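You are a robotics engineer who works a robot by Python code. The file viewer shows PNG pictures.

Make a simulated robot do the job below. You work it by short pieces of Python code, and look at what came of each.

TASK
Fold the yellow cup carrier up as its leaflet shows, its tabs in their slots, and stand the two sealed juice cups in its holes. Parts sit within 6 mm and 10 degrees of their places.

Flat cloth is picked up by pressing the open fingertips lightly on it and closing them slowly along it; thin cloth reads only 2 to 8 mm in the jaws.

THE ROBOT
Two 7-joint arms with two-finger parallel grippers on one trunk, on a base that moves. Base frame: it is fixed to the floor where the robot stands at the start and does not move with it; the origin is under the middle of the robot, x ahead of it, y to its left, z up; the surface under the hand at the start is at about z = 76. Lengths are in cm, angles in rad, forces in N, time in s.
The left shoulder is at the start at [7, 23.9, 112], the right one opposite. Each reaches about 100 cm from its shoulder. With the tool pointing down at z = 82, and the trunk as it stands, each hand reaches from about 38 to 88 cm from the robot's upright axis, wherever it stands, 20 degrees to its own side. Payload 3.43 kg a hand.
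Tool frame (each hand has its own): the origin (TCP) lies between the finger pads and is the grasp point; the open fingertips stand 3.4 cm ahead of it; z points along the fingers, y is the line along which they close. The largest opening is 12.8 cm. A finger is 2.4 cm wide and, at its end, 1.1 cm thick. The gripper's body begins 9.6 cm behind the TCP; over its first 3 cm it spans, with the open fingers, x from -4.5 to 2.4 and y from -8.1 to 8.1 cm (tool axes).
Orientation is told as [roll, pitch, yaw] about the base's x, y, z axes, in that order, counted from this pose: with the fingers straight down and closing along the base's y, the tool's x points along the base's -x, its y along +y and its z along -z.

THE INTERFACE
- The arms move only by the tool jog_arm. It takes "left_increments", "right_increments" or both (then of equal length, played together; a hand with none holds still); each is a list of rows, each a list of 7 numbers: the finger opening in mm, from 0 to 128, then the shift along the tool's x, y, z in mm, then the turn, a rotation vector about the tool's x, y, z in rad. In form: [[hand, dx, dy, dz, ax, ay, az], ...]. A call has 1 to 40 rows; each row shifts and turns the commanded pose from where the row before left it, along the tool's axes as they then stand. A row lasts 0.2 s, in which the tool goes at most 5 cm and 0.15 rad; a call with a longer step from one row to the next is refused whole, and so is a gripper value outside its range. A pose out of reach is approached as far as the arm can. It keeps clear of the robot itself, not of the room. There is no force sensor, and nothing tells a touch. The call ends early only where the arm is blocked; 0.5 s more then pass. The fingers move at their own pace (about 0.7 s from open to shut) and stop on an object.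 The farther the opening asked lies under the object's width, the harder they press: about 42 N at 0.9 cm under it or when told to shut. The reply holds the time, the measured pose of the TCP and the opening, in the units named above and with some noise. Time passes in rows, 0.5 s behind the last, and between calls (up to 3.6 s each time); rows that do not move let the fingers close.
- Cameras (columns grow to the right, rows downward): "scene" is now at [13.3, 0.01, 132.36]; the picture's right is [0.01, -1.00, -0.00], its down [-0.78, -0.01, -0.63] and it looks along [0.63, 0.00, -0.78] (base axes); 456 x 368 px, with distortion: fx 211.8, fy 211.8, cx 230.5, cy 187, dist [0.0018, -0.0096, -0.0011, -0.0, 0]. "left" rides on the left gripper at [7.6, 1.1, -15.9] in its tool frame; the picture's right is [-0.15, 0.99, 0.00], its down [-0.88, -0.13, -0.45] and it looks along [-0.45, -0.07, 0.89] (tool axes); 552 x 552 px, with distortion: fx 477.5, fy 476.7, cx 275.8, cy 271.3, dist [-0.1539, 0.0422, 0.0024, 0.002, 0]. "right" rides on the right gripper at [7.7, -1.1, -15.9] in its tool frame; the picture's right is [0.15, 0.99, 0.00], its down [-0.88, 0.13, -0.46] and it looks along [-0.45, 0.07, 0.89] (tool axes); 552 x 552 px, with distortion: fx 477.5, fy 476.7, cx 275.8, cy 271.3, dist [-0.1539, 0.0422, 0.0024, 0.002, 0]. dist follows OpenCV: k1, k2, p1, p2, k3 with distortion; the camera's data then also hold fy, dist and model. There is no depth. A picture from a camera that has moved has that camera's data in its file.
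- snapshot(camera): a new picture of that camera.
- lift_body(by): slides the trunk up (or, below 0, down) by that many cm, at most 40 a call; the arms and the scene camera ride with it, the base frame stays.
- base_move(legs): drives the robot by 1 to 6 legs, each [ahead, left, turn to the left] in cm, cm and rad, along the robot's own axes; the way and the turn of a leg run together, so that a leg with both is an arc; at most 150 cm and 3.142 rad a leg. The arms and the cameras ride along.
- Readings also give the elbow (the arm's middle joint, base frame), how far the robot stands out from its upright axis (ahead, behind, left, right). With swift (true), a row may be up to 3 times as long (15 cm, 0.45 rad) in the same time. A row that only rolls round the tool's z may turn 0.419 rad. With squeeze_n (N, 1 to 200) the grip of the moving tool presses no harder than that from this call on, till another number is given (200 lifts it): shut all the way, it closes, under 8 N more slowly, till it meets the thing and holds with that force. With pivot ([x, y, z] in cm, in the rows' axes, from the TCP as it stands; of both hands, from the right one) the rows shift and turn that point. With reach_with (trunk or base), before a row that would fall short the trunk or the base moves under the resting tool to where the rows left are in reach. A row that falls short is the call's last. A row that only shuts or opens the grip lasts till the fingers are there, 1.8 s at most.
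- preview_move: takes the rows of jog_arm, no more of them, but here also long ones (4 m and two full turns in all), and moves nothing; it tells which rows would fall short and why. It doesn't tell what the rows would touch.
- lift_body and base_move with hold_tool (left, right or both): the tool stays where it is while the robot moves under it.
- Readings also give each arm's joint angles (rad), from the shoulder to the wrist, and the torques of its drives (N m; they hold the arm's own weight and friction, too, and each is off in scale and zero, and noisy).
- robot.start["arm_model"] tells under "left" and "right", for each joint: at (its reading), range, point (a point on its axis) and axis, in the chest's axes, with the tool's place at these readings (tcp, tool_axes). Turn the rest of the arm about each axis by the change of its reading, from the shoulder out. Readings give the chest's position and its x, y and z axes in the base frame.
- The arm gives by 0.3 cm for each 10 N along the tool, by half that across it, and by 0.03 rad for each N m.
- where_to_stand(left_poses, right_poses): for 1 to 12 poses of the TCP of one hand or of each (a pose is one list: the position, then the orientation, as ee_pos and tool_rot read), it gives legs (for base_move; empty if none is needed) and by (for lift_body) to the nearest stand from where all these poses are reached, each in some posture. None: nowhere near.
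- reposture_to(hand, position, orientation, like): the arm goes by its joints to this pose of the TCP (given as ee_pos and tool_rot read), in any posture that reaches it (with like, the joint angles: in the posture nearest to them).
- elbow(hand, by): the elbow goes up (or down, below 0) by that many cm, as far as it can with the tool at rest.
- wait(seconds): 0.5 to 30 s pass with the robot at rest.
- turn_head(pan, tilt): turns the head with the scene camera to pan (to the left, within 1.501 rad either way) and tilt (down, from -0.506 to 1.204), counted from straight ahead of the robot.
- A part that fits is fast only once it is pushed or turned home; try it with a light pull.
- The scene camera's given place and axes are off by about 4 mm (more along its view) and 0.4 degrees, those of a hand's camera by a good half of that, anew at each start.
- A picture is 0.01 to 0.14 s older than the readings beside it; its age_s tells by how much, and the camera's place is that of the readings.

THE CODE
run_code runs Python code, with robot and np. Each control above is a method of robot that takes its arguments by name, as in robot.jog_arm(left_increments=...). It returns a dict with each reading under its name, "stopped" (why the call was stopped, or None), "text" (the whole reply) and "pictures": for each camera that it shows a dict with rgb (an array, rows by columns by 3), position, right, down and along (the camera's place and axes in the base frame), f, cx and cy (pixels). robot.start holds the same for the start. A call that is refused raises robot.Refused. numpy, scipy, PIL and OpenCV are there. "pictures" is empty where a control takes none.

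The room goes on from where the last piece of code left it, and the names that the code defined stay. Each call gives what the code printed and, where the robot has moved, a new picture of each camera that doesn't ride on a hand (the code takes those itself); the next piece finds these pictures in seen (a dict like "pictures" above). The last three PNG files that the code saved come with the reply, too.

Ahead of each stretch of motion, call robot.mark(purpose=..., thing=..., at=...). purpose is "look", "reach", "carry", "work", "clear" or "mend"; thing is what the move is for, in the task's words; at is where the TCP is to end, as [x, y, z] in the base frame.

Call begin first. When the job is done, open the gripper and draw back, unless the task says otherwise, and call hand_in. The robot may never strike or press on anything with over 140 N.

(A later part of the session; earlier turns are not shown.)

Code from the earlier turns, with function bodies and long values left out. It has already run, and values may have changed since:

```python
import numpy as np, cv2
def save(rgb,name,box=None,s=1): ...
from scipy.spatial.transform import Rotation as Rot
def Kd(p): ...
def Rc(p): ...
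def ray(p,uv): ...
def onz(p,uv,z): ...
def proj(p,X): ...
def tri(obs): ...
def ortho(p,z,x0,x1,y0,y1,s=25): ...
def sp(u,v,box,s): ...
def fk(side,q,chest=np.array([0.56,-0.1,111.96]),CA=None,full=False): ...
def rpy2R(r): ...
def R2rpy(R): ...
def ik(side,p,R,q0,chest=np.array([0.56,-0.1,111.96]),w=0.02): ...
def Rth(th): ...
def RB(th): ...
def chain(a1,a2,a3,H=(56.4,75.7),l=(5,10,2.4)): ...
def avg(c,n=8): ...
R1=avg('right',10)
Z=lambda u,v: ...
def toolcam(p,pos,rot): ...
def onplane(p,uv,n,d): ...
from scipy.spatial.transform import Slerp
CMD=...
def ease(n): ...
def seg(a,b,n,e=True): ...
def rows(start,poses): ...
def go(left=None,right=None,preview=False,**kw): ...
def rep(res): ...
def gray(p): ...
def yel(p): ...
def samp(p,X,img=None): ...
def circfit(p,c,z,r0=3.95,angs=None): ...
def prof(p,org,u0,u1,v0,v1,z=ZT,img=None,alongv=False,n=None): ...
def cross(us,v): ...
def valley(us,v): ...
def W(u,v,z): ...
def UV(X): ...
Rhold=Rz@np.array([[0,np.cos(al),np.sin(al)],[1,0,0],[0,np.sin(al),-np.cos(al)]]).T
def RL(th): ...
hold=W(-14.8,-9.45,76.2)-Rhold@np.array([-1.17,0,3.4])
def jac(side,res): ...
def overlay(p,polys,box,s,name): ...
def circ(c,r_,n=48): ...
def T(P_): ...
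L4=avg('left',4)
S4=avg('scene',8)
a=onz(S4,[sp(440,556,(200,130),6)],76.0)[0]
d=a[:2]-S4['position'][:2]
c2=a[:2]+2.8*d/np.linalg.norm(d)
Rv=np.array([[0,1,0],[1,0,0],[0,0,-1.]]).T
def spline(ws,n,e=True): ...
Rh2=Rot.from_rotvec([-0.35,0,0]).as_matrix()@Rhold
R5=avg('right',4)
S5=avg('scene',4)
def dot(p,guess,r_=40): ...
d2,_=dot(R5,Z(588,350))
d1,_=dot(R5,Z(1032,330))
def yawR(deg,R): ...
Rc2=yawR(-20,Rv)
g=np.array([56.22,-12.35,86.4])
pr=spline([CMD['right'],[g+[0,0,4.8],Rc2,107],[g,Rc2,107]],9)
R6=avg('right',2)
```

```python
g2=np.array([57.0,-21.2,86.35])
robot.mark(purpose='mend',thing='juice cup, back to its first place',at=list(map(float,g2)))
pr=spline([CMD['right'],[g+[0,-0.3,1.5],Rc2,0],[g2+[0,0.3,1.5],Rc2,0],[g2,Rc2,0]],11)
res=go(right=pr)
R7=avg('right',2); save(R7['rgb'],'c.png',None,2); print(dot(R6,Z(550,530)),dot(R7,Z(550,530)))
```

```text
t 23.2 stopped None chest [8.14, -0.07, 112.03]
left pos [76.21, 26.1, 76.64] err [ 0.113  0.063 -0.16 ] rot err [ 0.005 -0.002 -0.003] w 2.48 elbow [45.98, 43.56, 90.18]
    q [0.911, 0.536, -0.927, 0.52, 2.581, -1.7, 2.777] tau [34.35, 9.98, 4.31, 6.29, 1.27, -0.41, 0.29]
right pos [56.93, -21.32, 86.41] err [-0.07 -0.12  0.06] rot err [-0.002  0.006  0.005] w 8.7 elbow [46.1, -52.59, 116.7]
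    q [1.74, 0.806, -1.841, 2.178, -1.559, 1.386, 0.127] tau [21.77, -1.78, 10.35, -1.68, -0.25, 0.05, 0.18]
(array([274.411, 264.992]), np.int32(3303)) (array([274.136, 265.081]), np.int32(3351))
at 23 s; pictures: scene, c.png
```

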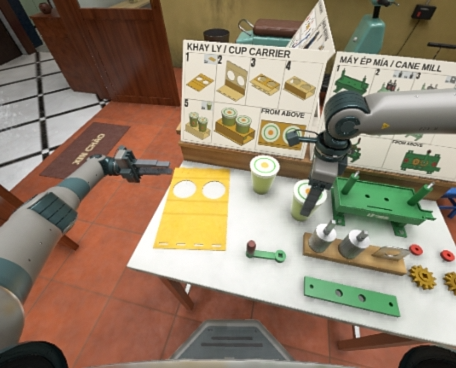

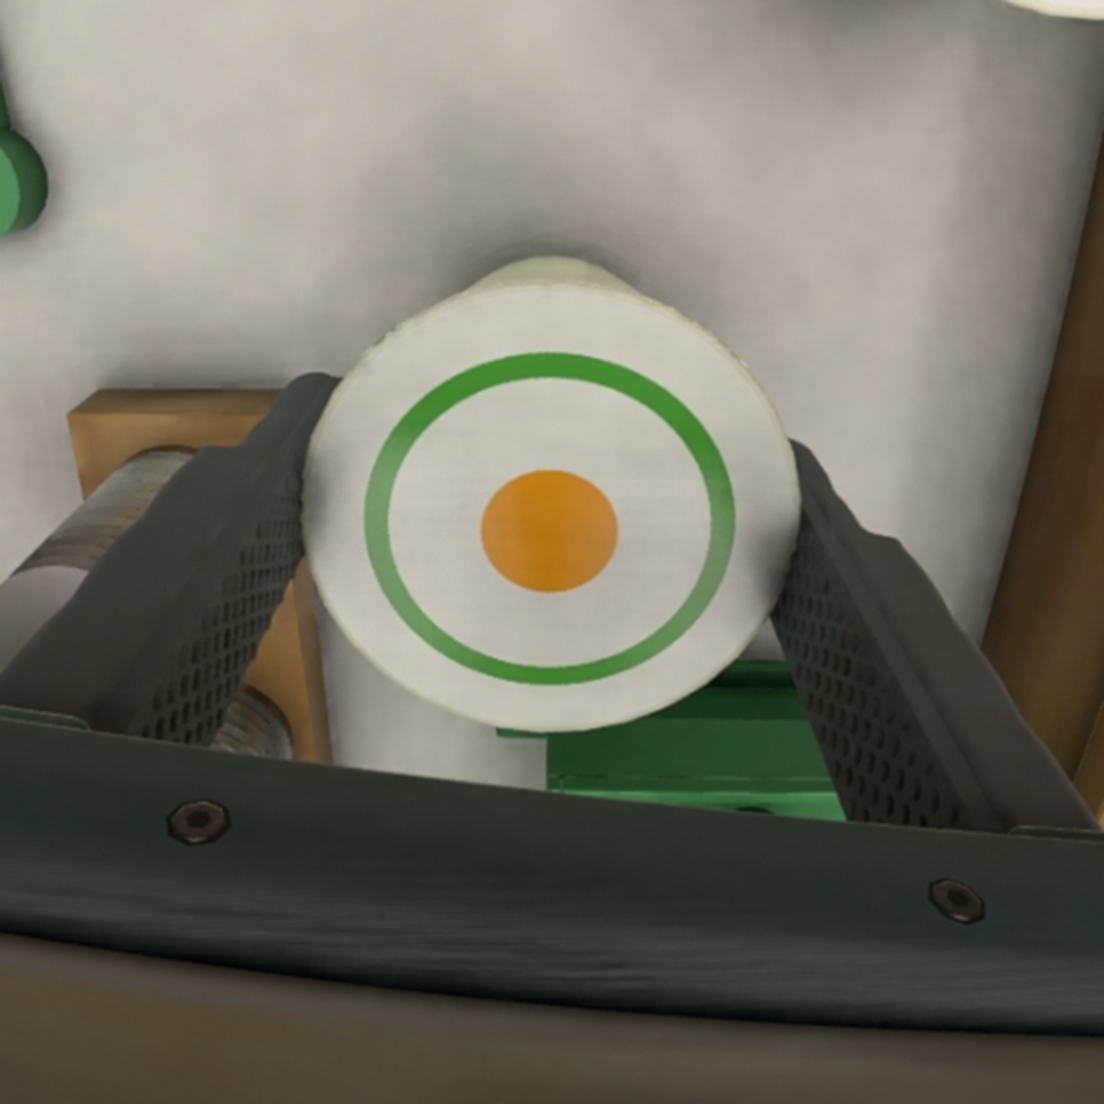

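```python
robot.mark(purpose='clear',thing='juice cup',at=[57.0,-21.2,93.0])
res=robot.jog_arm(right_increments=[[107,0,0,0,0,0,0]]); CMD['right'][2]=107; print(res['right_width'])
robot.mark(purpose='reach',thing='yellow cup carrier, base panel',at=list(map(float,hold+[0,0,3])))
Rh3=Rot.from_rotvec([-0.45,0,0]).as_matrix()@Rhold
pr=spline([CMD['right'],[g2+[0,0,6.0],Rc2,107],[np.array([53.5,-9,93.0]),Rh3,60],[hold+[0,0,3.0],Rhold,20]],17)
print(go(right=pr,preview=True)['text'])
res=go(right=pr)
L6=avg('left',4); R8=avg('right',4); S6=avg('scene',4)
save(S6['rgb'],'a.png',(200,130,400,290),5); save(L6['rgb'],'b.png',None,2)
```

```text
10.69
every row is in reach
t 28.6 stopped None chest [8.07, 0.02, 111.99]
left pos [76.17, 26.14, 76.65] err [ 0.073  0.103 -0.15 ] rot err [ 0.005 -0.002 -0.003] w 2.48 elbow [46.28, 43.34, 90.08]
    q [0.909, 0.539, -0.929, 0.525, 2.583, -1.698, 2.78] tau [35.17, 9.1, 4.01, 4.91, 1.35, -0.37, 0.23]
right pos [51.19, 0.39, 82.52] err [-0.039 -0.127  0.089] rot err [-0.     0.006  0.004] w 4.2 elbow [48.25, -49.61, 103.67]
    q [1.333, 0.716, -1.696, 2.283, -1.941, 0.695, 0.072] tau [20.38, 2.31, 8.77, 1.12, -0.04, -0.66, 0.22]
at 29 s; pictures: scene, a.png, b.png
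```

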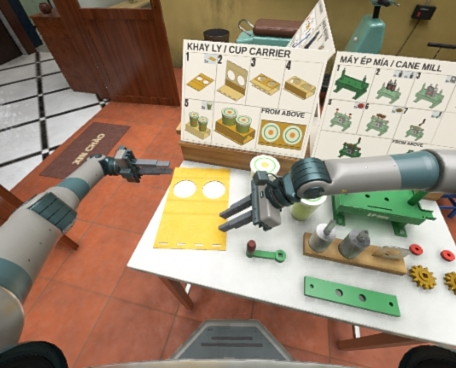

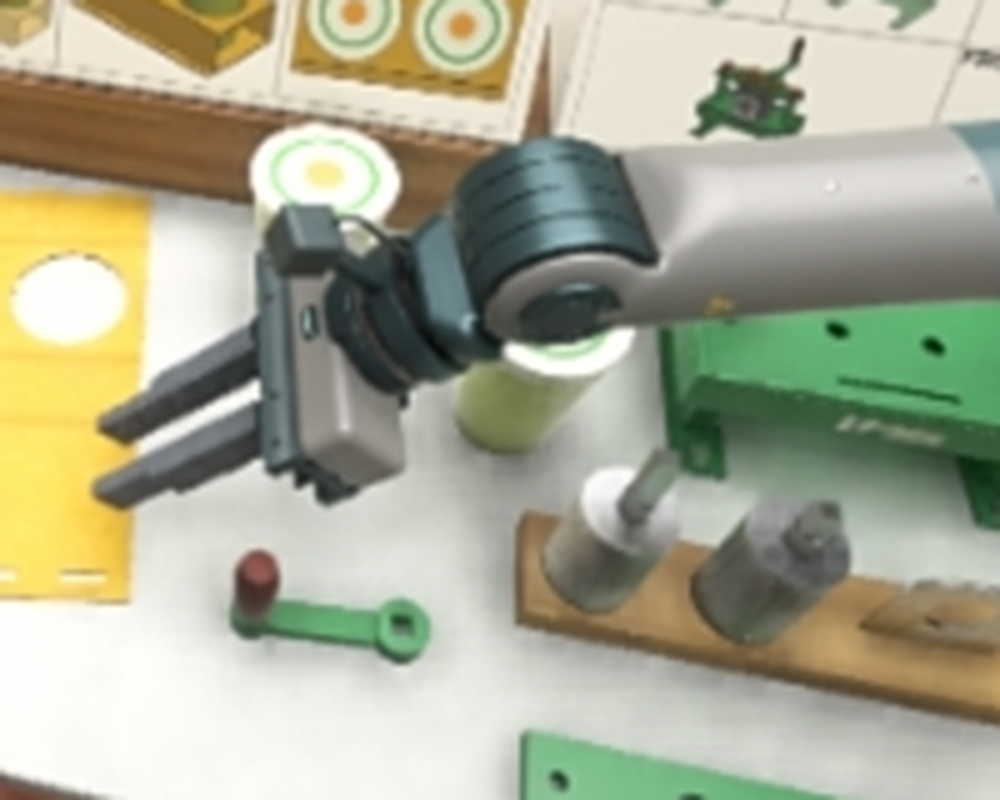

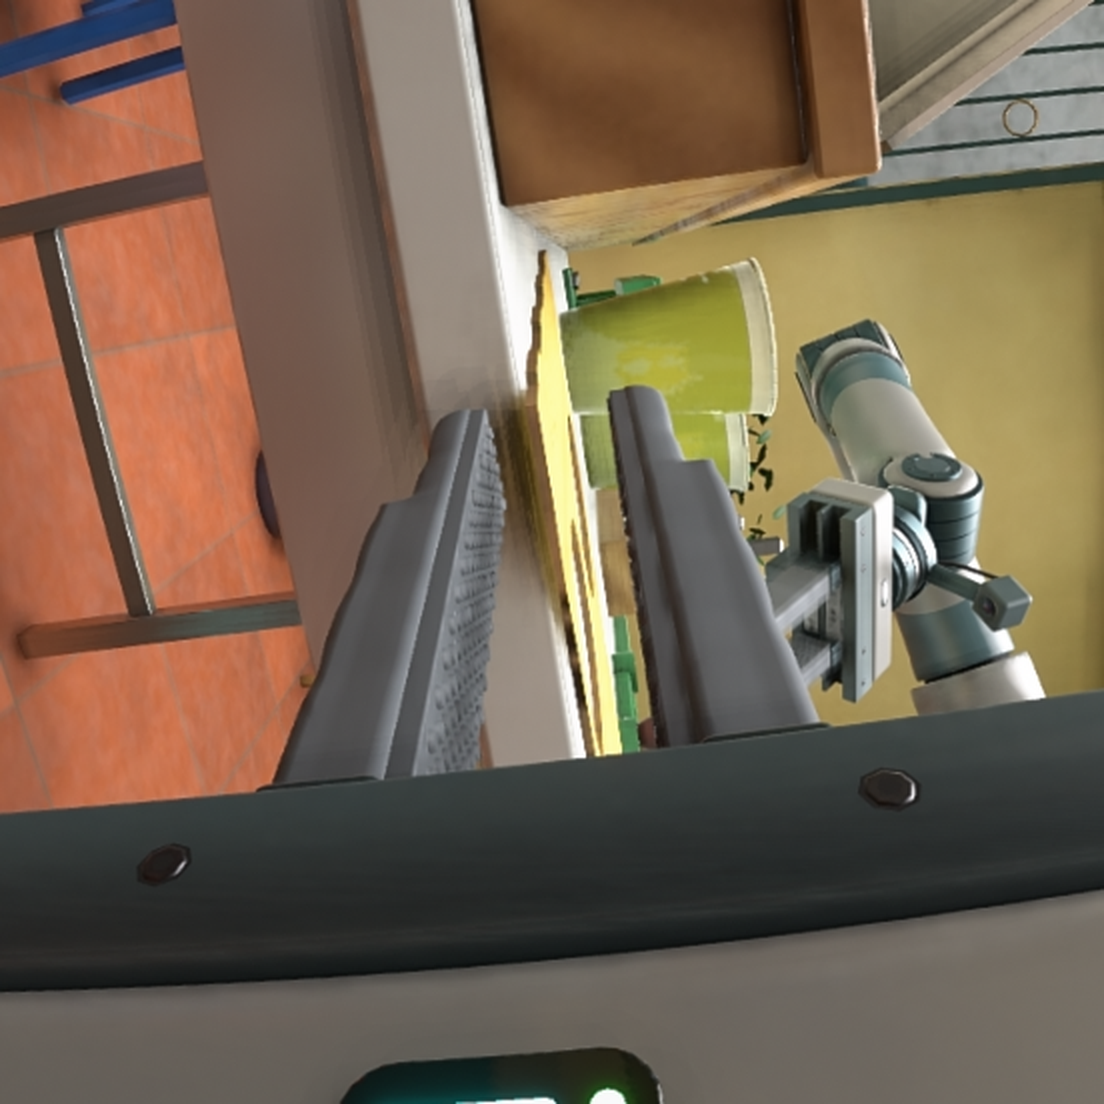

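```python
def rect(u0,u1,z=76.25,v=10.22): return np.array([W(u0,-v,z),W(u1,-v,z),W(u1,v,z),W(u0,v,z),W(u0,-v,z)])
def dens(P_,n=12): return np.concatenate([np.linspace(P_[i],P_[i+1],n) for i in range(len(P_)-1)])
flat=[(dens(rect(a,b_)),(255,0,0)) for a,b_ in [(-21.55,-10.03),(-10.03,-5.05),(-5.05,5.06),(5.06,9.82)]]
slots=[(np.array([W(-20.42,v-1.3,76.25),W(-19.92,v-1.3,76.25),W(-19.92,v+1.3,76.25),W(-20.42,v+1.3,76.25),W(-20.42,v-1.3,76.25)]),(0,0,255)) for v in (-7.6,-2.53,2.53,7.6)]
tedge=[(np.array([W(u,10.22-(u-3.7)*0.195,76.0) for u in np.linspace(-10,16,20)]),(0,0,255))]
overlay(L6,flat+tedge,(200,110,340,300),6,'a.png'); overlay(R8,flat+slots,(80,0,552,340),2,'b.png')
print(L6['position'],R8['position'])
```

```text
[84.33  41.662 77.858] [50.05 -5.4  99.09]
at 29 s; pictures: a.png, b.png
```

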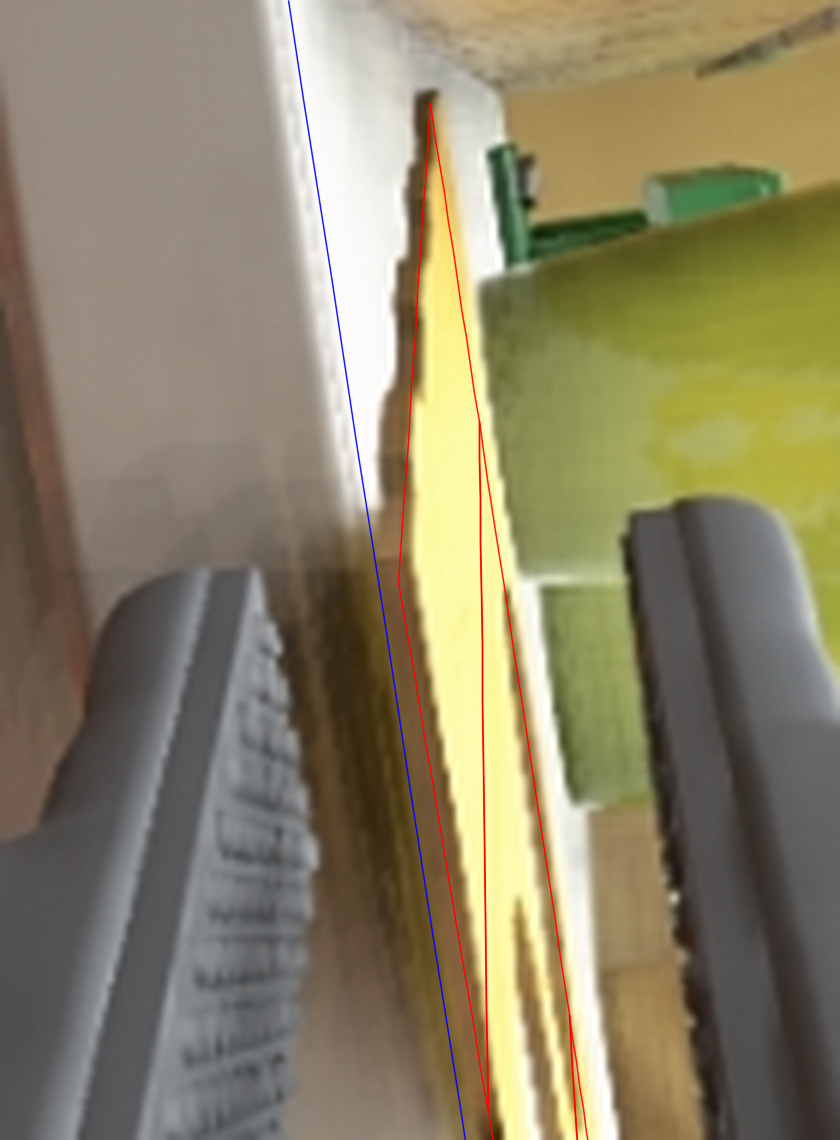

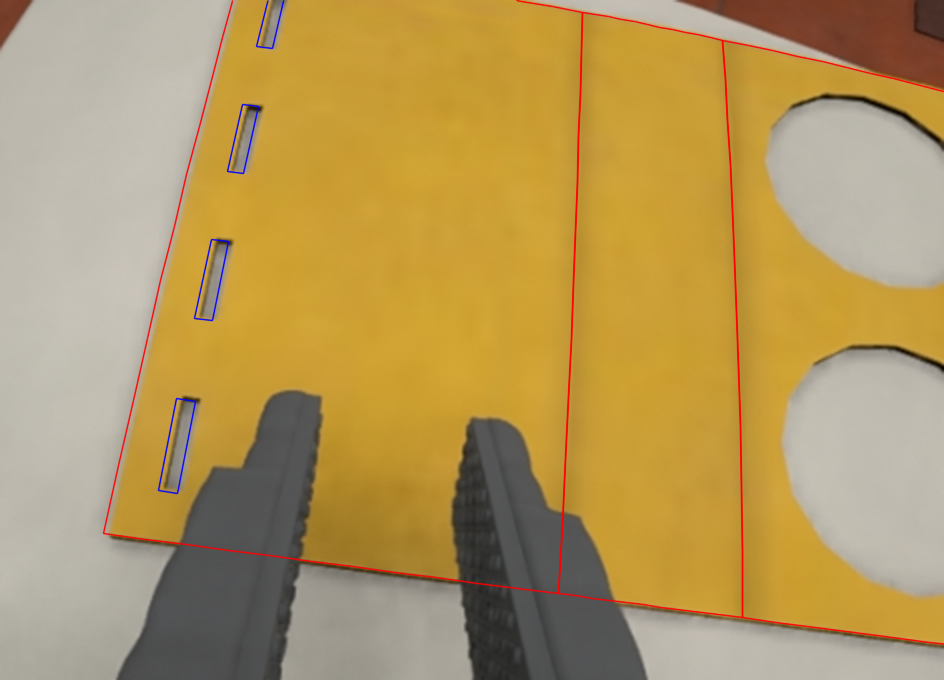

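```python
robot.mark(purpose='reach',thing='yellow cup carrier',at=list(map(float,hold)))
pr=spline([CMD['right'],[hold+[0,0,0.7],Rhold,20],[hold+[0,0,-0.22],Rhold,20]],8)
pl=seg(CMD['left'],[W(9.3,9.5+3.4,76.95),RL(0),25],8)
res=go(left=pl,right=pr,squeeze_n=200)
L7=avg('left',4); R9=avg('right',4)
overlay(L7,flat+tedge,(200,110,340,300),5,'a.png'); overlay(R9,flat+slots,(80,0,552,340),2,'b.png')
```

```text
t 32.1 stopped None chest [8.1, 0.02, 112.16]
left pos [75.99, 23.8, 76.98] err [-0.039  0.082  0.03 ] rot err [ 0.005 -0.004 -0.003] w 2.48 elbow [44.99, 44.33, 89.58]
    q [0.876, 0.553, -0.915, 0.646, 2.583, -1.613, 2.815] tau [34.42, 10.13, 4.68, 6.61, 1.38, -0.25, 0.19]
right pos [51.09, 0.46, 79.45] err [-0.139 -0.057  0.239] rot err [ 0.004 -0.001  0.003] w 1.99 elbow [47.27, -49.53, 102.05]
    q [1.276, 0.714, -1.723, 2.248, -2.002, 0.66, 0.047] tau [18.36, 2.81, 5.74, -0.26, -0.2, 0.35, 0.14]
at 32 s; pictures: scene, a.png, b.png
```

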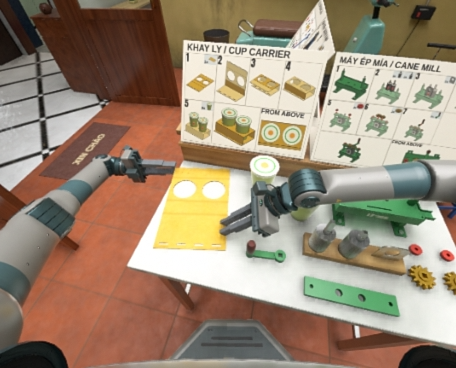

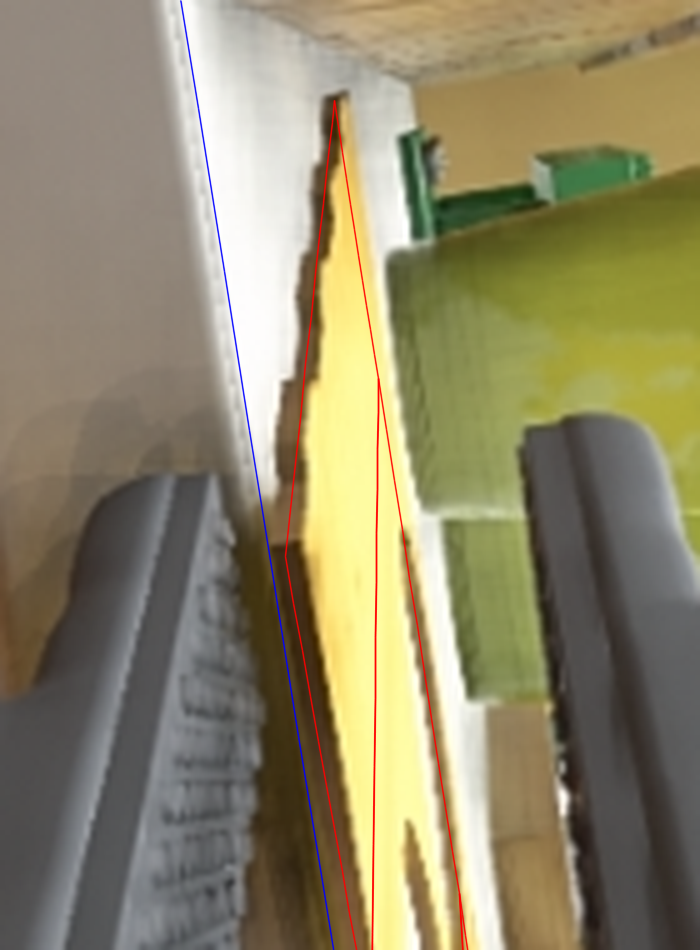

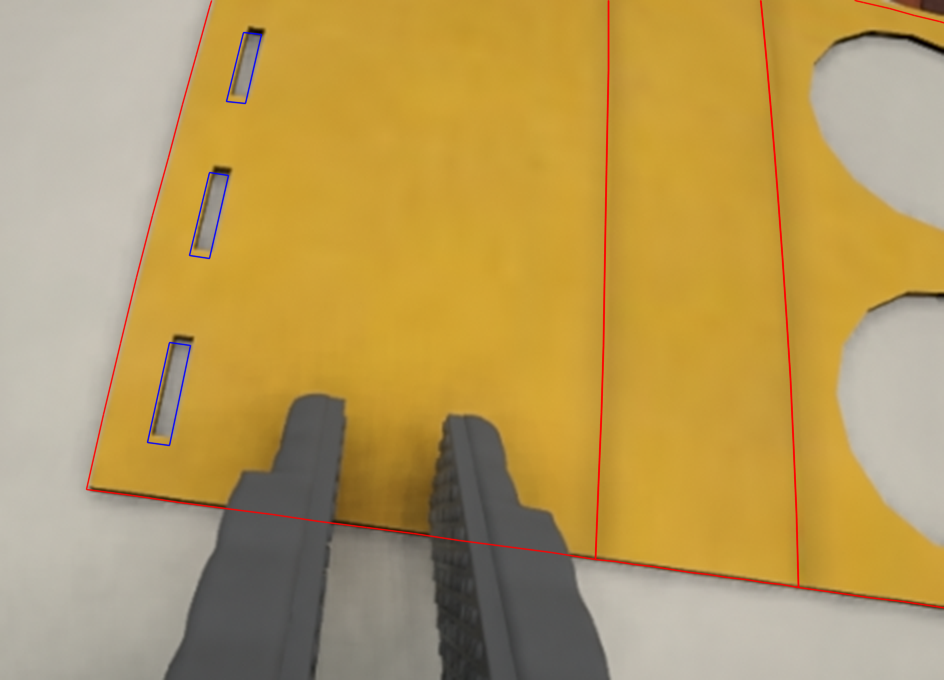

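```python
robot.mark(purpose='work',thing='yellow cup carrier, lift the tab panel',at=list(map(float,W(9.1,12.85,78.8))))
pr=seg(CMD['right'],[hold+[0,0,-0.42],Rhold,20],2)
pl=seg(CMD['left'],[W(9.1,9.45+3.4,78.8),RL(5),25],7)
res=go(left=pl,right=pr)
L8=avg('left',4); R10=avg('right',4)
overlay(L8,flat+tedge,(170,90,400,400),3,'a.png'); overlay(R10,flat+slots,(80,0,552,340),2,'b.png')
```

```text
t 33.9 stopped None chest [8.09, 0.02, 112.16]
left pos [75.76, 23.6, 78.82] err [-0.067 -0.074  0.02 ] rot err [-0.001 -0.003 -0.003] w 2.5 elbow [44.17, 45.61, 89.36]
    q [0.86, 0.588, -0.885, 0.747, 2.58, -1.573, 2.782] tau [34.53, 10.03, 5.63, 5.39, 1.58, -0.34, 0.24]
right pos [51.1, 0.47, 79.44] err [-0.129 -0.047  0.429] rot err [ 0.006 -0.001  0.005] w 1.99 elbow [47.56, -49.51, 101.6]
    q [1.276, 0.714, -1.724, 2.248, -2.0, 0.656, 0.044] tau [17.2, 2.99, 5.29, -0.46, -0.25, 0.82, 0.21]
at 34 s; pictures: scene, a.png, b.png
```

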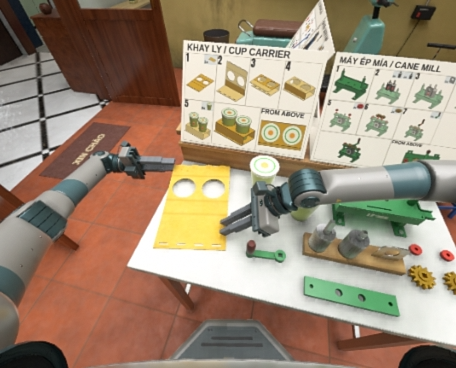

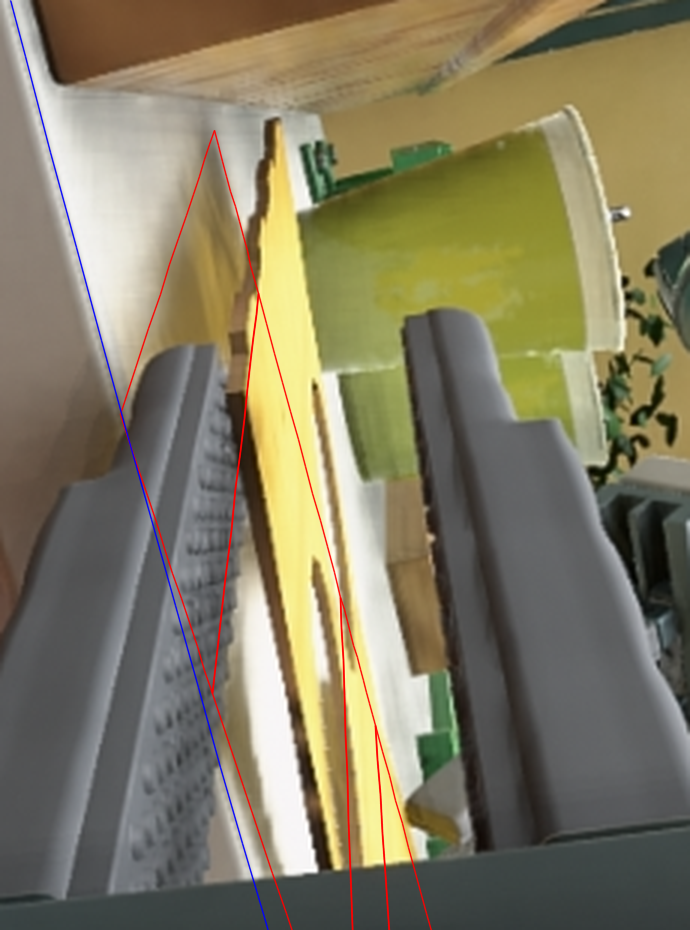

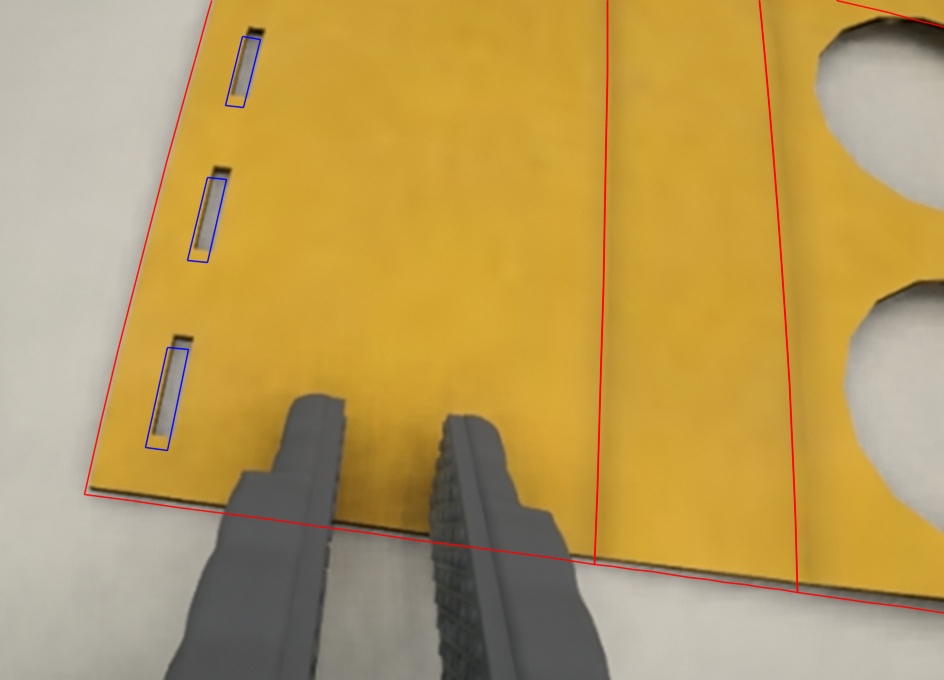

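```python
gp=W(7.41,10.22+0.1,78.8)
robot.mark(purpose='reach',thing='yellow cup carrier, tab panel',at=list(map(float,gp)))
pl=seg(CMD['left'],[gp,RL(8.6),25],8)
res=go(left=pl)
L9=avg('left',2); R11=avg('right',2)
res=go(left=[[gp,RL(8.6),0]])
L10=avg('left',4); R12=avg('right',4)
H1=(-10.03,76.15); LL=(4.98,10.11,4.76)
def joints(a1,a2,a3):
    t=np.radians(np.cumsum([a1,a2,a3])); pts=[np.array(H1)]
    for l,a in zip(LL,t): pts.append(pts[-1]+l*np.array([np.cos(a),np.sin(a)]))
    return pts
def model(a1,a2,a3,col=(255,0,0)):
    pts=[np.array([-21.55,76.15])]+joints(a1,a2,a3); out=[]
    for a,b_ in zip(pts[:-1],pts[1:]):
        out.append((dens(np.array([W(a[0],-10.22,a[1]),W(b_[0],-10.22,b_[1]),W(b_[0],10.22,b_[1]),W(a[0],10.22,a[1]),W(a[0],-10.22,a[1])])),col))
    return out
overlay(L9,model(4.8,0,0),(170,90,400,400),3,'a.png'); overlay(L10,model(8.6,0,0),(170,90,400,400),3,'b.png'); overlay(R12,model(8.6,0,0)+slots,(80,0,552,340),2,'c.png')
```

```text
t 36.0 stopped None chest [8.08, 0.03, 112.16]
left pos [73.98, 21.13, 78.95] err [-0.083 -0.066  0.15 ] rot err [ 0.002  0.    -0.002] w 2.5 elbow [42.06, 47.02, 88.4]
    q [0.792, 0.628, -0.86, 0.935, 2.571, -1.452, 2.77] tau [31.38, 11.01, 5.54, 7.14, 1.42, -0.21, 0.17]
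right pos [51.11, 0.48, 79.44] err [-0.119 -0.037  0.429] rot err [ 0.006 -0.001  0.005] w 1.99 elbow [47.56, -49.51, 101.6]
    q [1.276, 0.714, -1.724, 2.246, -2.0, 0.656, 0.044] tau [17.41, 2.57, 4.98, -0.61, -0.1, 0.7, 0.07]
t 36.5 stopped None chest [8.08, 0.04, 112.16]
left pos [73.98, 21.26, 78.84] err [-0.083  0.064  0.04 ] rot err [ 0.002  0.001 -0.002] w 0.19 elbow [41.9, 46.69, 88.17]
    q [0.791, 0.627, -0.86, 0.934, 2.571, -1.452, 2.768] tau [32.51, 9.84, 5.81, 6.92, 1.32, -0.44, 0.25]
right pos [51.11, 0.48, 79.44] err [-0.119 -0.037  0.429] rot err [ 0.006 -0.002  0.004] w 1.99 elbow [47.56, -49.51, 101.6]
    q [1.276, 0.714, -1.724, 2.248, -2.0, 0.656, 0.044] tau [16.84, 3.52, 5.74, -0.38, -0.31, 0.72, 0.14]
at 37 s; pictures: scene, a.png, b.png, c.png
```

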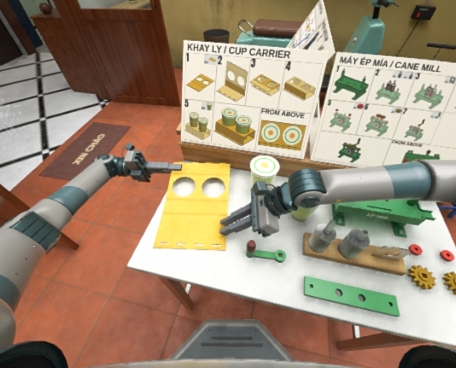

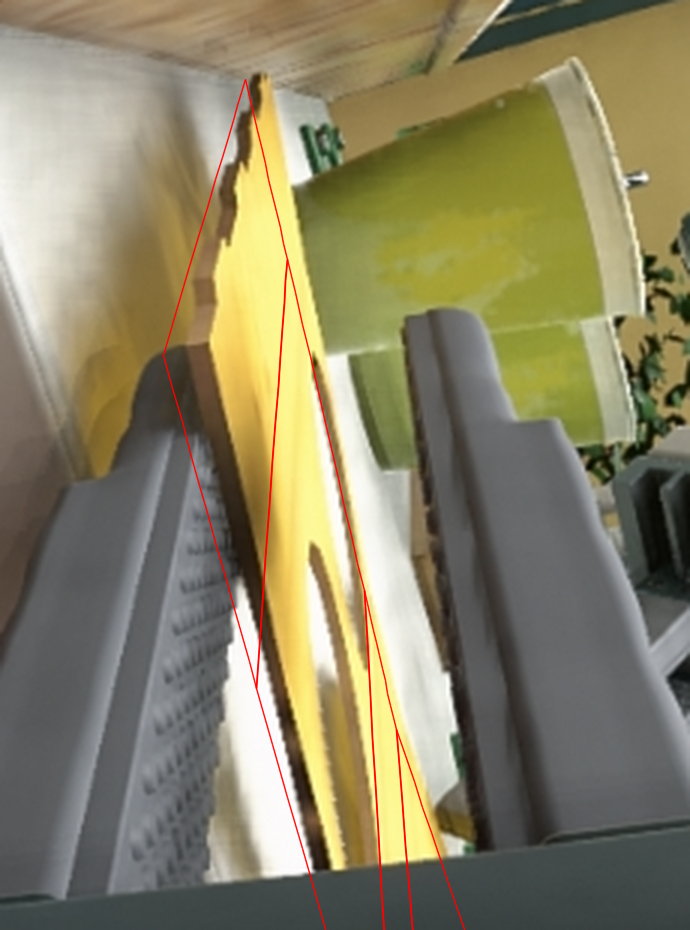

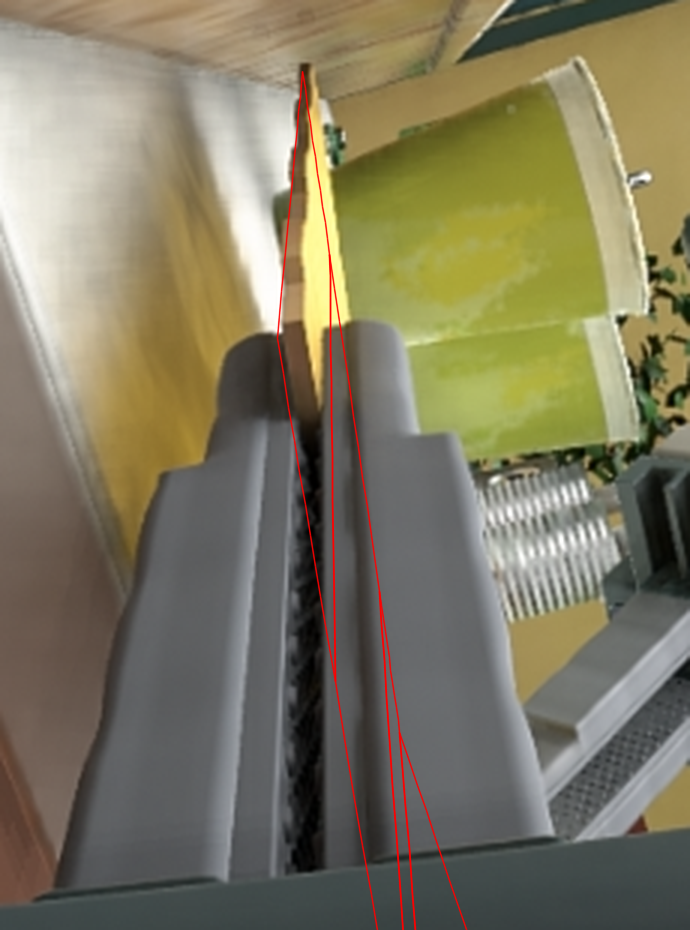

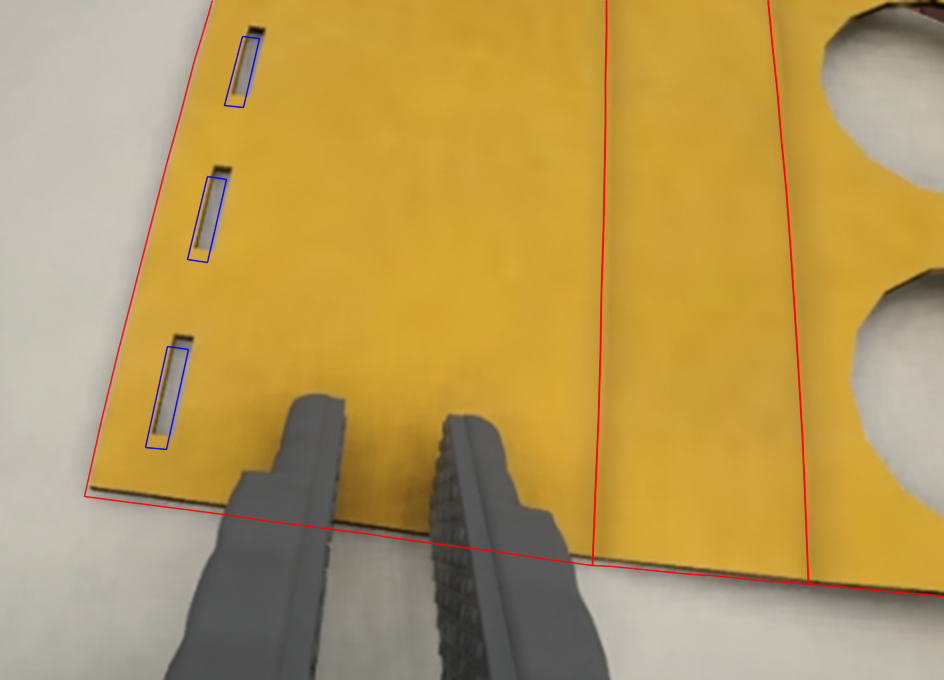

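```python
L3G=2.55; VG=10.32
def fpose(a1,a2,a3,du=0,dz=0):
    pts=joints(a1,a2,a3); t=np.radians(a1+a2+a3); g_=pts[2]+L3G*np.array([np.cos(t),np.sin(t)])
    return [W(g_[0]+du,VG,g_[1]+dz),RL(a1+a2+a3),0]
from scipy.interpolate import PchipInterpolator
def fpath(keys,n):
    K_=np.array(keys,float); s=np.r_[0,np.cumsum(np.abs(np.diff(K_[:,:3],axis=0)).sum(1))]; s/=s[-1]
    return [fpose(*a) for a in PchipInterpolator(s,K_)(np.clip(ease(n),0,1))]
print(fpose(8.6,0,0)[0],CMD['left'][0])
pl=fpath([(8.6,0,0),(22,10,7),(55,15,8),(90,18,8)],24)
print(go(left=pl,preview=True)['text'],np.linalg.norm(np.array(rows(CMD['left'],pl))[:,4:],axis=1).max())
robot.mark(purpose='work',thing='yellow cup carrier, fold the back wall up',at=list(map(float,pl[-1][0])))
res=go(left=pl)
L11=avg('left',2); R13=avg('right',2); S7=avg('scene',4)
m=model(90,18,8)
overlay(S7,m,(110,120,300,290),5,'a.png'); overlay(L11,m,(0,0,552,420),2,'b.png'); overlay(R13,m+slots,(0,0,552,400),2,'c.png')
```

```text
[74.065 21.196 78.788] [74.063 21.196 78.8  ]
every row is in reach 0.10362340180399353
t 42.3 stopped None chest [8.04, 0.02, 112.12]
left pos [52.29, 21.83, 92.87] err [-0.1   -0.009 -0.167] rot err [ 0.004 -0.     0.006] w 0.19 elbow [21.62, 58.37, 87.25]
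    q [0.157, 0.951, -0.211, 1.998, 2.454, -1.127, 1.368] tau [17.68, 14.98, 5.25, 6.32, 1.52, 0.22, 0.23]
right pos [51.3, 0.46, 79.54] err [ 0.071 -0.057  0.529] rot err [ 0.009 -0.002  0.004] w 1.99 elbow [47.56, -49.51, 101.6]
    q [1.276, 0.714, -1.723, 2.244, -2.0, 0.654, 0.045] tau [16.46, 3.49, 4.85, -0.2, -0.23, 0.97, 0.19]
at 42 s; pictures: scene, a.png, b.png, c.png
```

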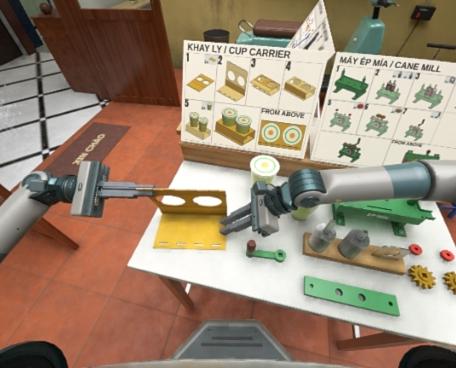

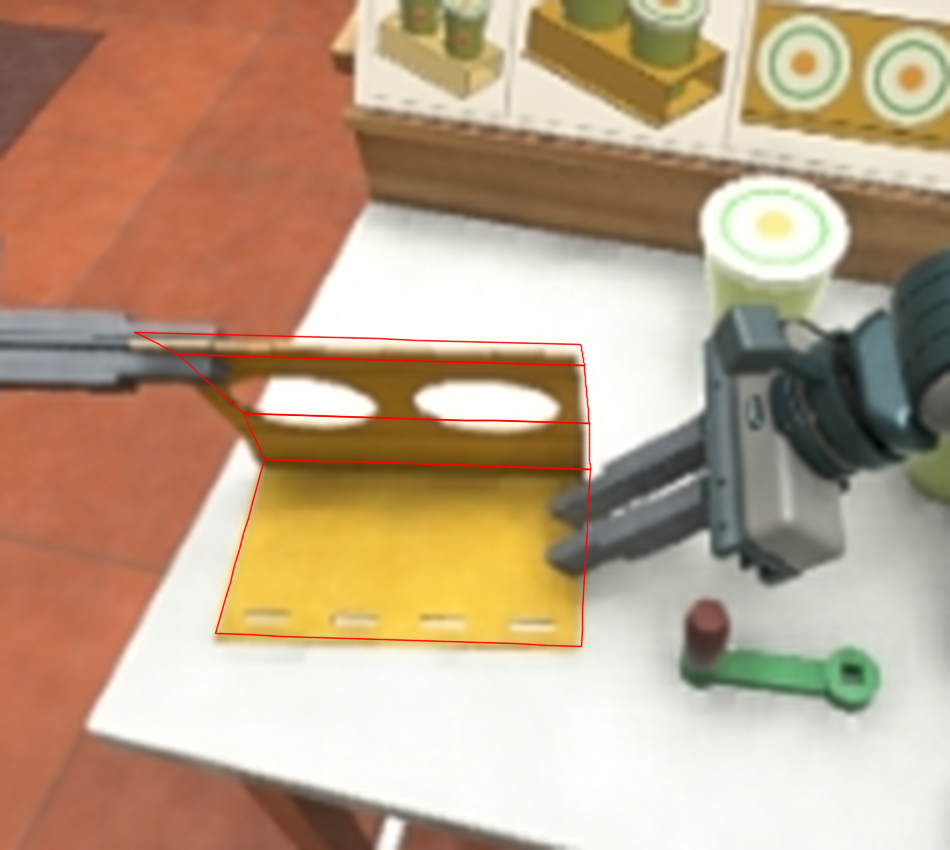

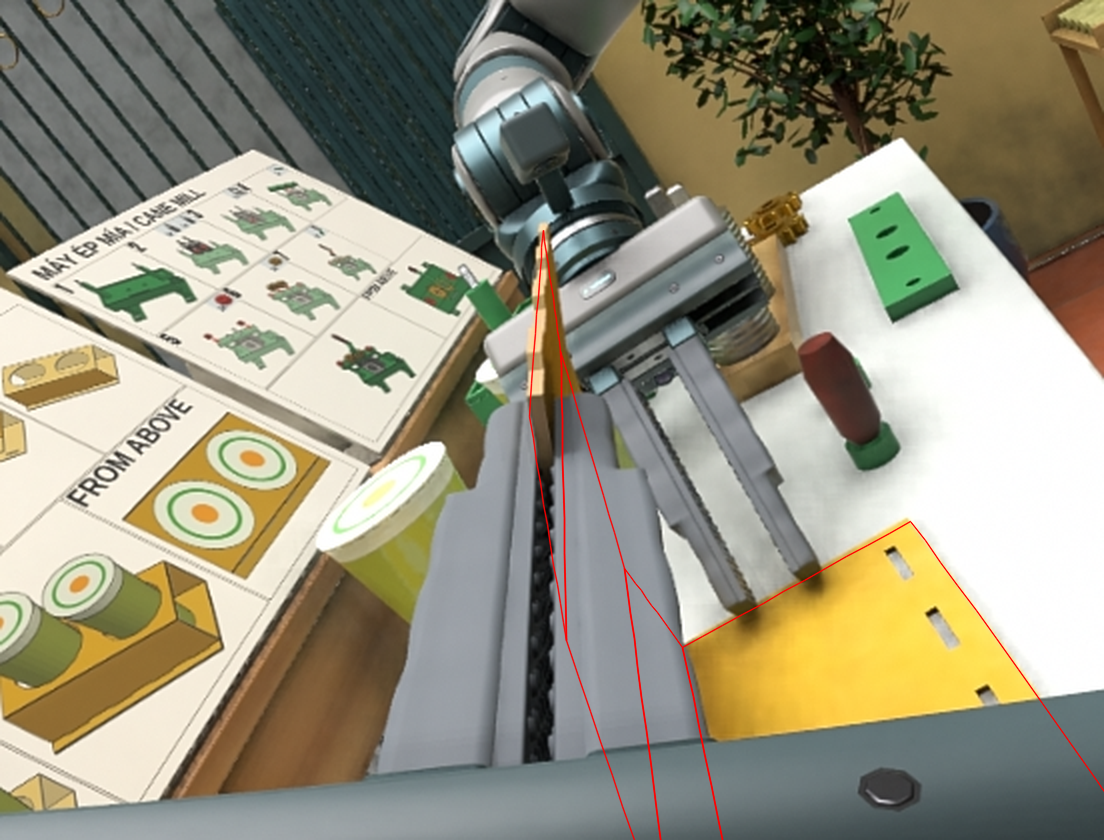

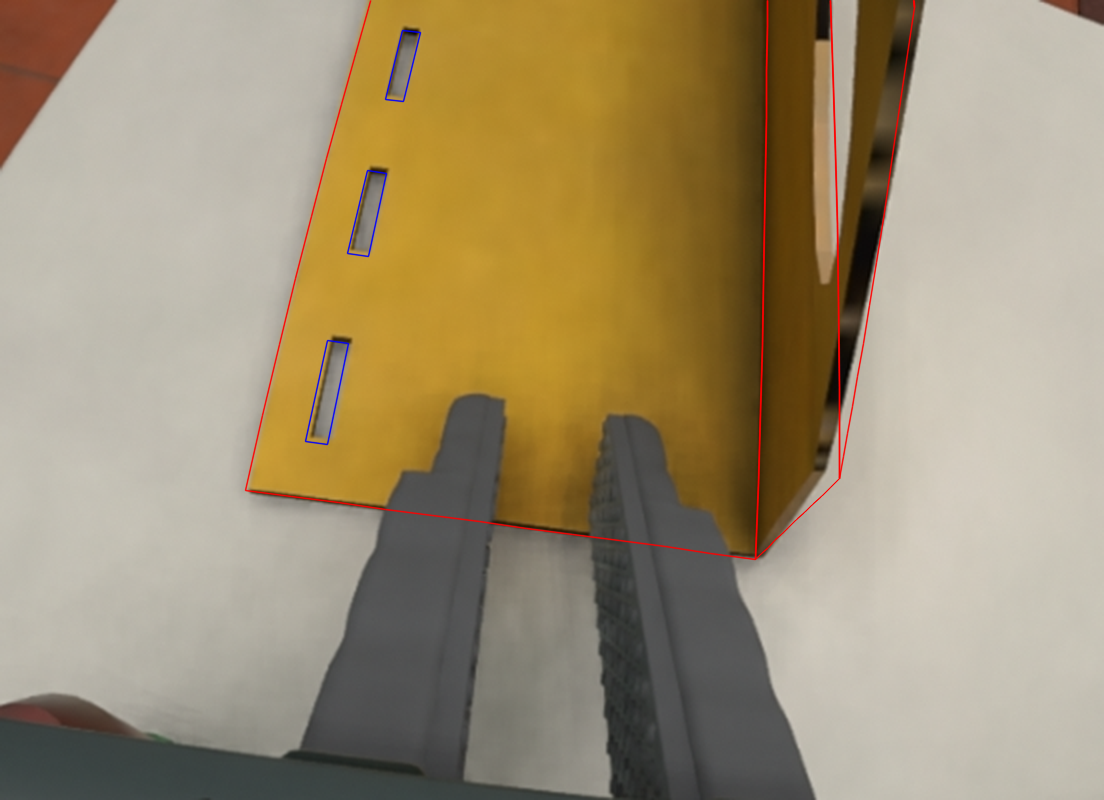

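```python
pl=fpath([(90,18,8),(90,50,10),(90,83,12)],15)
print(go(left=pl,preview=True)['text'],np.linalg.norm(np.array(rows(CMD['left'],pl))[:,4:],axis=1).max())
robot.mark(purpose='work',thing='yellow cup carrier, fold the top over',at=list(map(float,pl[-1][0])))
res=go(left=pl)
L12=avg('left',2); R14=avg('right',2); S8=avg('scene',4)
m=model(90,83,12)
overlay(S8,m,(110,120,300,290),5,'a.png'); overlay(L12,m+slots,(0,0,552,420),2,'b.png'); overlay(R14,m+slots,(0,0,552,400),2,'c.png')
```

```text
every row is in reach 0.10026614161356567
t 45.8 stopped None chest [7.89, 0.1, 112.08]
left pos [43.85, 22.18, 82.25] err [-0.211  0.094  0.11 ] rot err [ 0.001  0.004 -0.003] w 0.19 elbow [11.37, 49.71, 77.91]
    q [-0.197, 0.639, 0.103, 2.0, 2.201, -1.428, 0.126] tau [9.59, 12.45, 3.51, 8.78, 1.14, 0.49, 0.19]
right pos [51.32, 0.43, 79.54] err [ 0.091 -0.087  0.529] rot err [ 0.007 -0.002  0.003] w 1.99 elbow [47.72, -49.66, 101.83]
    q [1.276, 0.714, -1.723, 2.243, -1.998, 0.654, 0.044] tau [16.82, 1.75, 4.73, 0.05, -0.02, 0.75, 0.12]
at 46 s; pictures: scene, a.png, b.png, c.png
```

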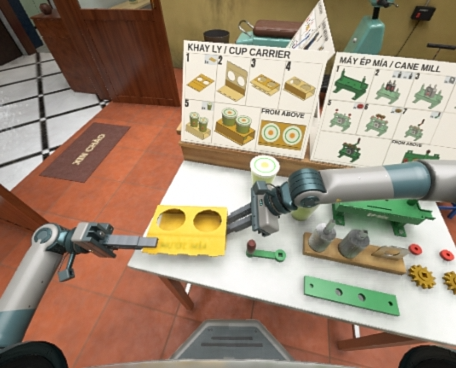

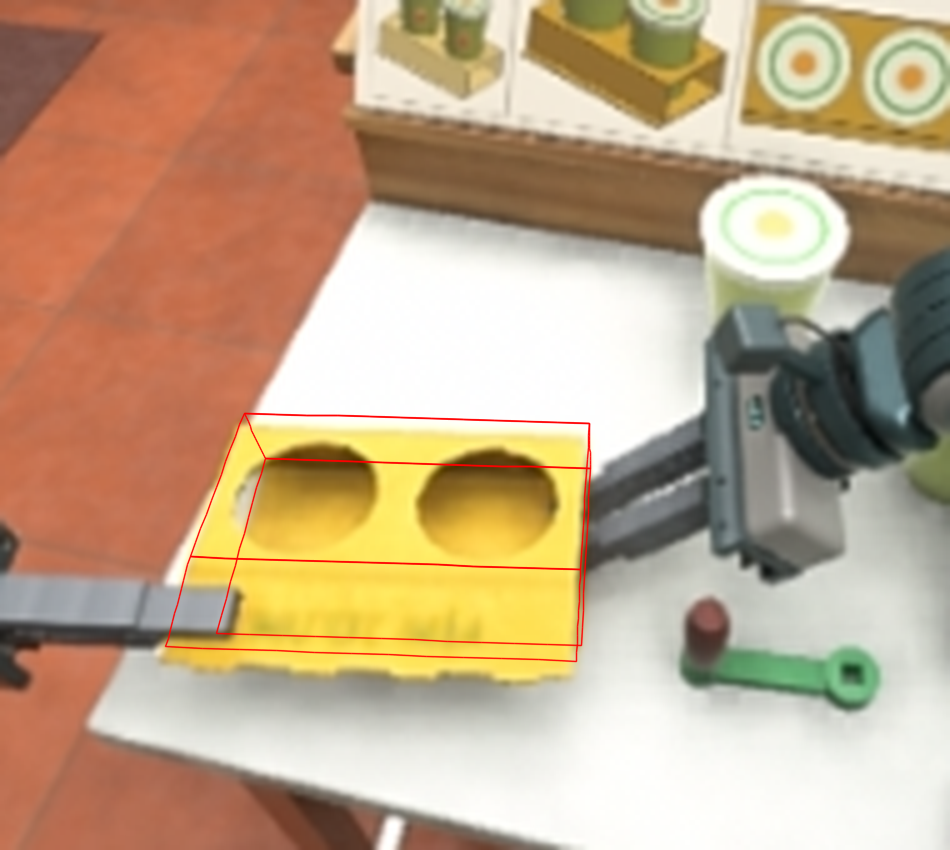

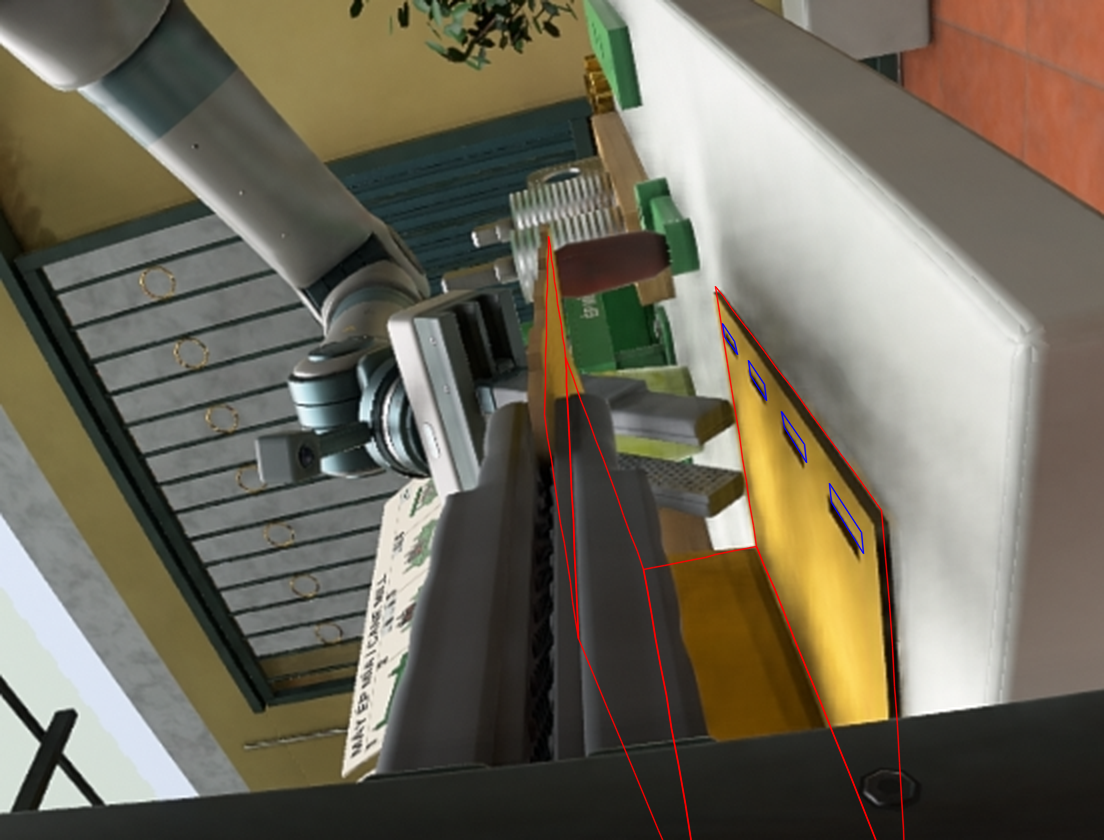

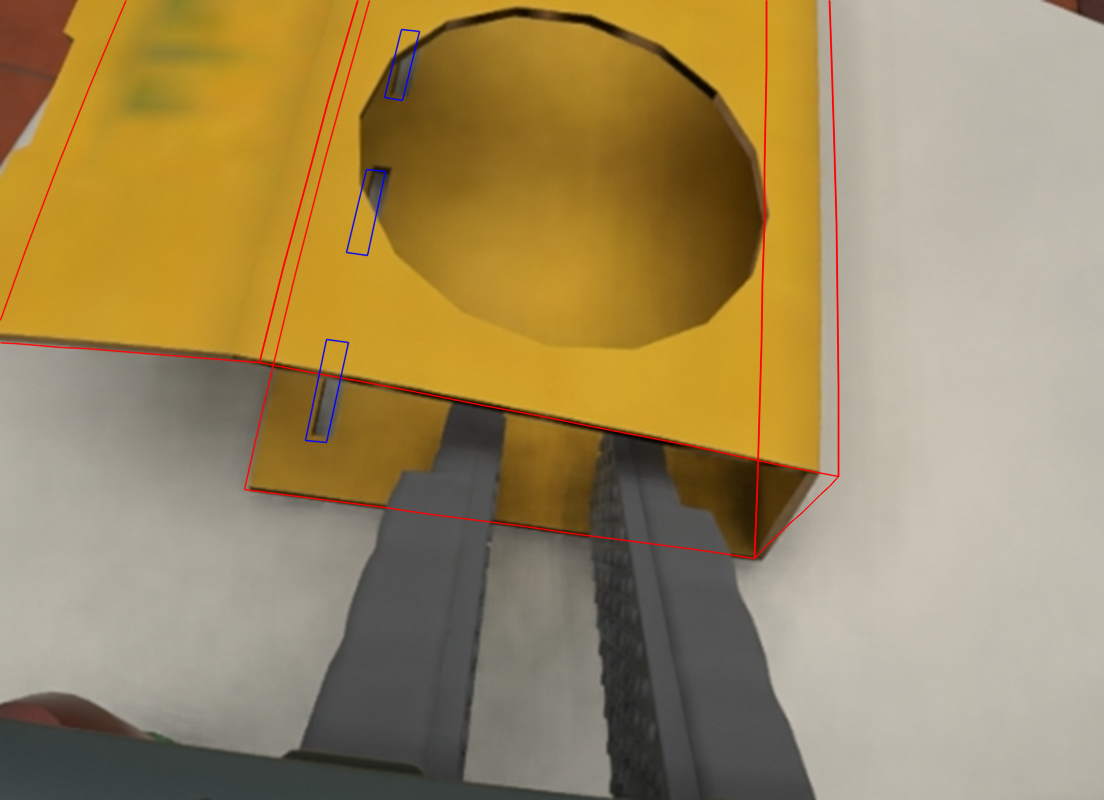

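```python
L3G=2.37
pl=fpath([(90,83,12,-0.16,0),(90,83,50,0.1,0),(90,83,97,0.15,0)],18)
print(pl[0][0],CMD['left'][0])
print(go(left=pl,preview=True)['text'],np.linalg.norm(np.array(rows(CMD['left'],pl))[:,4:],axis=1).max())
robot.mark(purpose='work',thing='yellow cup carrier, fold the tab panel down',at=list(map(float,pl[-1][0])))
res=go(left=pl)
L13=avg('left',2); R15=avg('right',6); S9=avg('scene',8)
m=model(90,83,97)
save(S9['rgb'],'a.png',(120,185,260,275),8); save(L13['rgb'],'b.png',None,2); save(R15['rgb'],'c.png',(90,90,290,290),5)
```

```text
[44.119 22.084 82.043] [44.061 22.086 82.14 ]
every row is in reach 0.1027685296870464
t 49.7 stopped None chest [7.92, 0.05, 112.08]
left pos [46.64, 22.11, 80.04] err [-0.11   0.104  0.048] rot err [ 0.004  0.008 -0.003] w 0.19 elbow [14.73, 40.87, 72.35]
    q [-0.079, 0.379, 0.264, 1.894, 2.023, -1.716, -1.244] tau [11.87, 10.46, 2.37, 9.37, 1.29, 0.53, 0.06]
right pos [51.33, 0.41, 79.54] err [ 0.101 -0.107  0.529] rot err [ 0.007 -0.002  0.006] w 1.99 elbow [47.72, -49.66, 101.83]
    q [1.276, 0.714, -1.723, 2.243, -1.998, 0.654, 0.044] tau [16.43, 2.97, 4.89, 0.02, -0.07, 0.88, 0.22]
at 50 s; pictures: scene, a.png, b.png, c.png
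```

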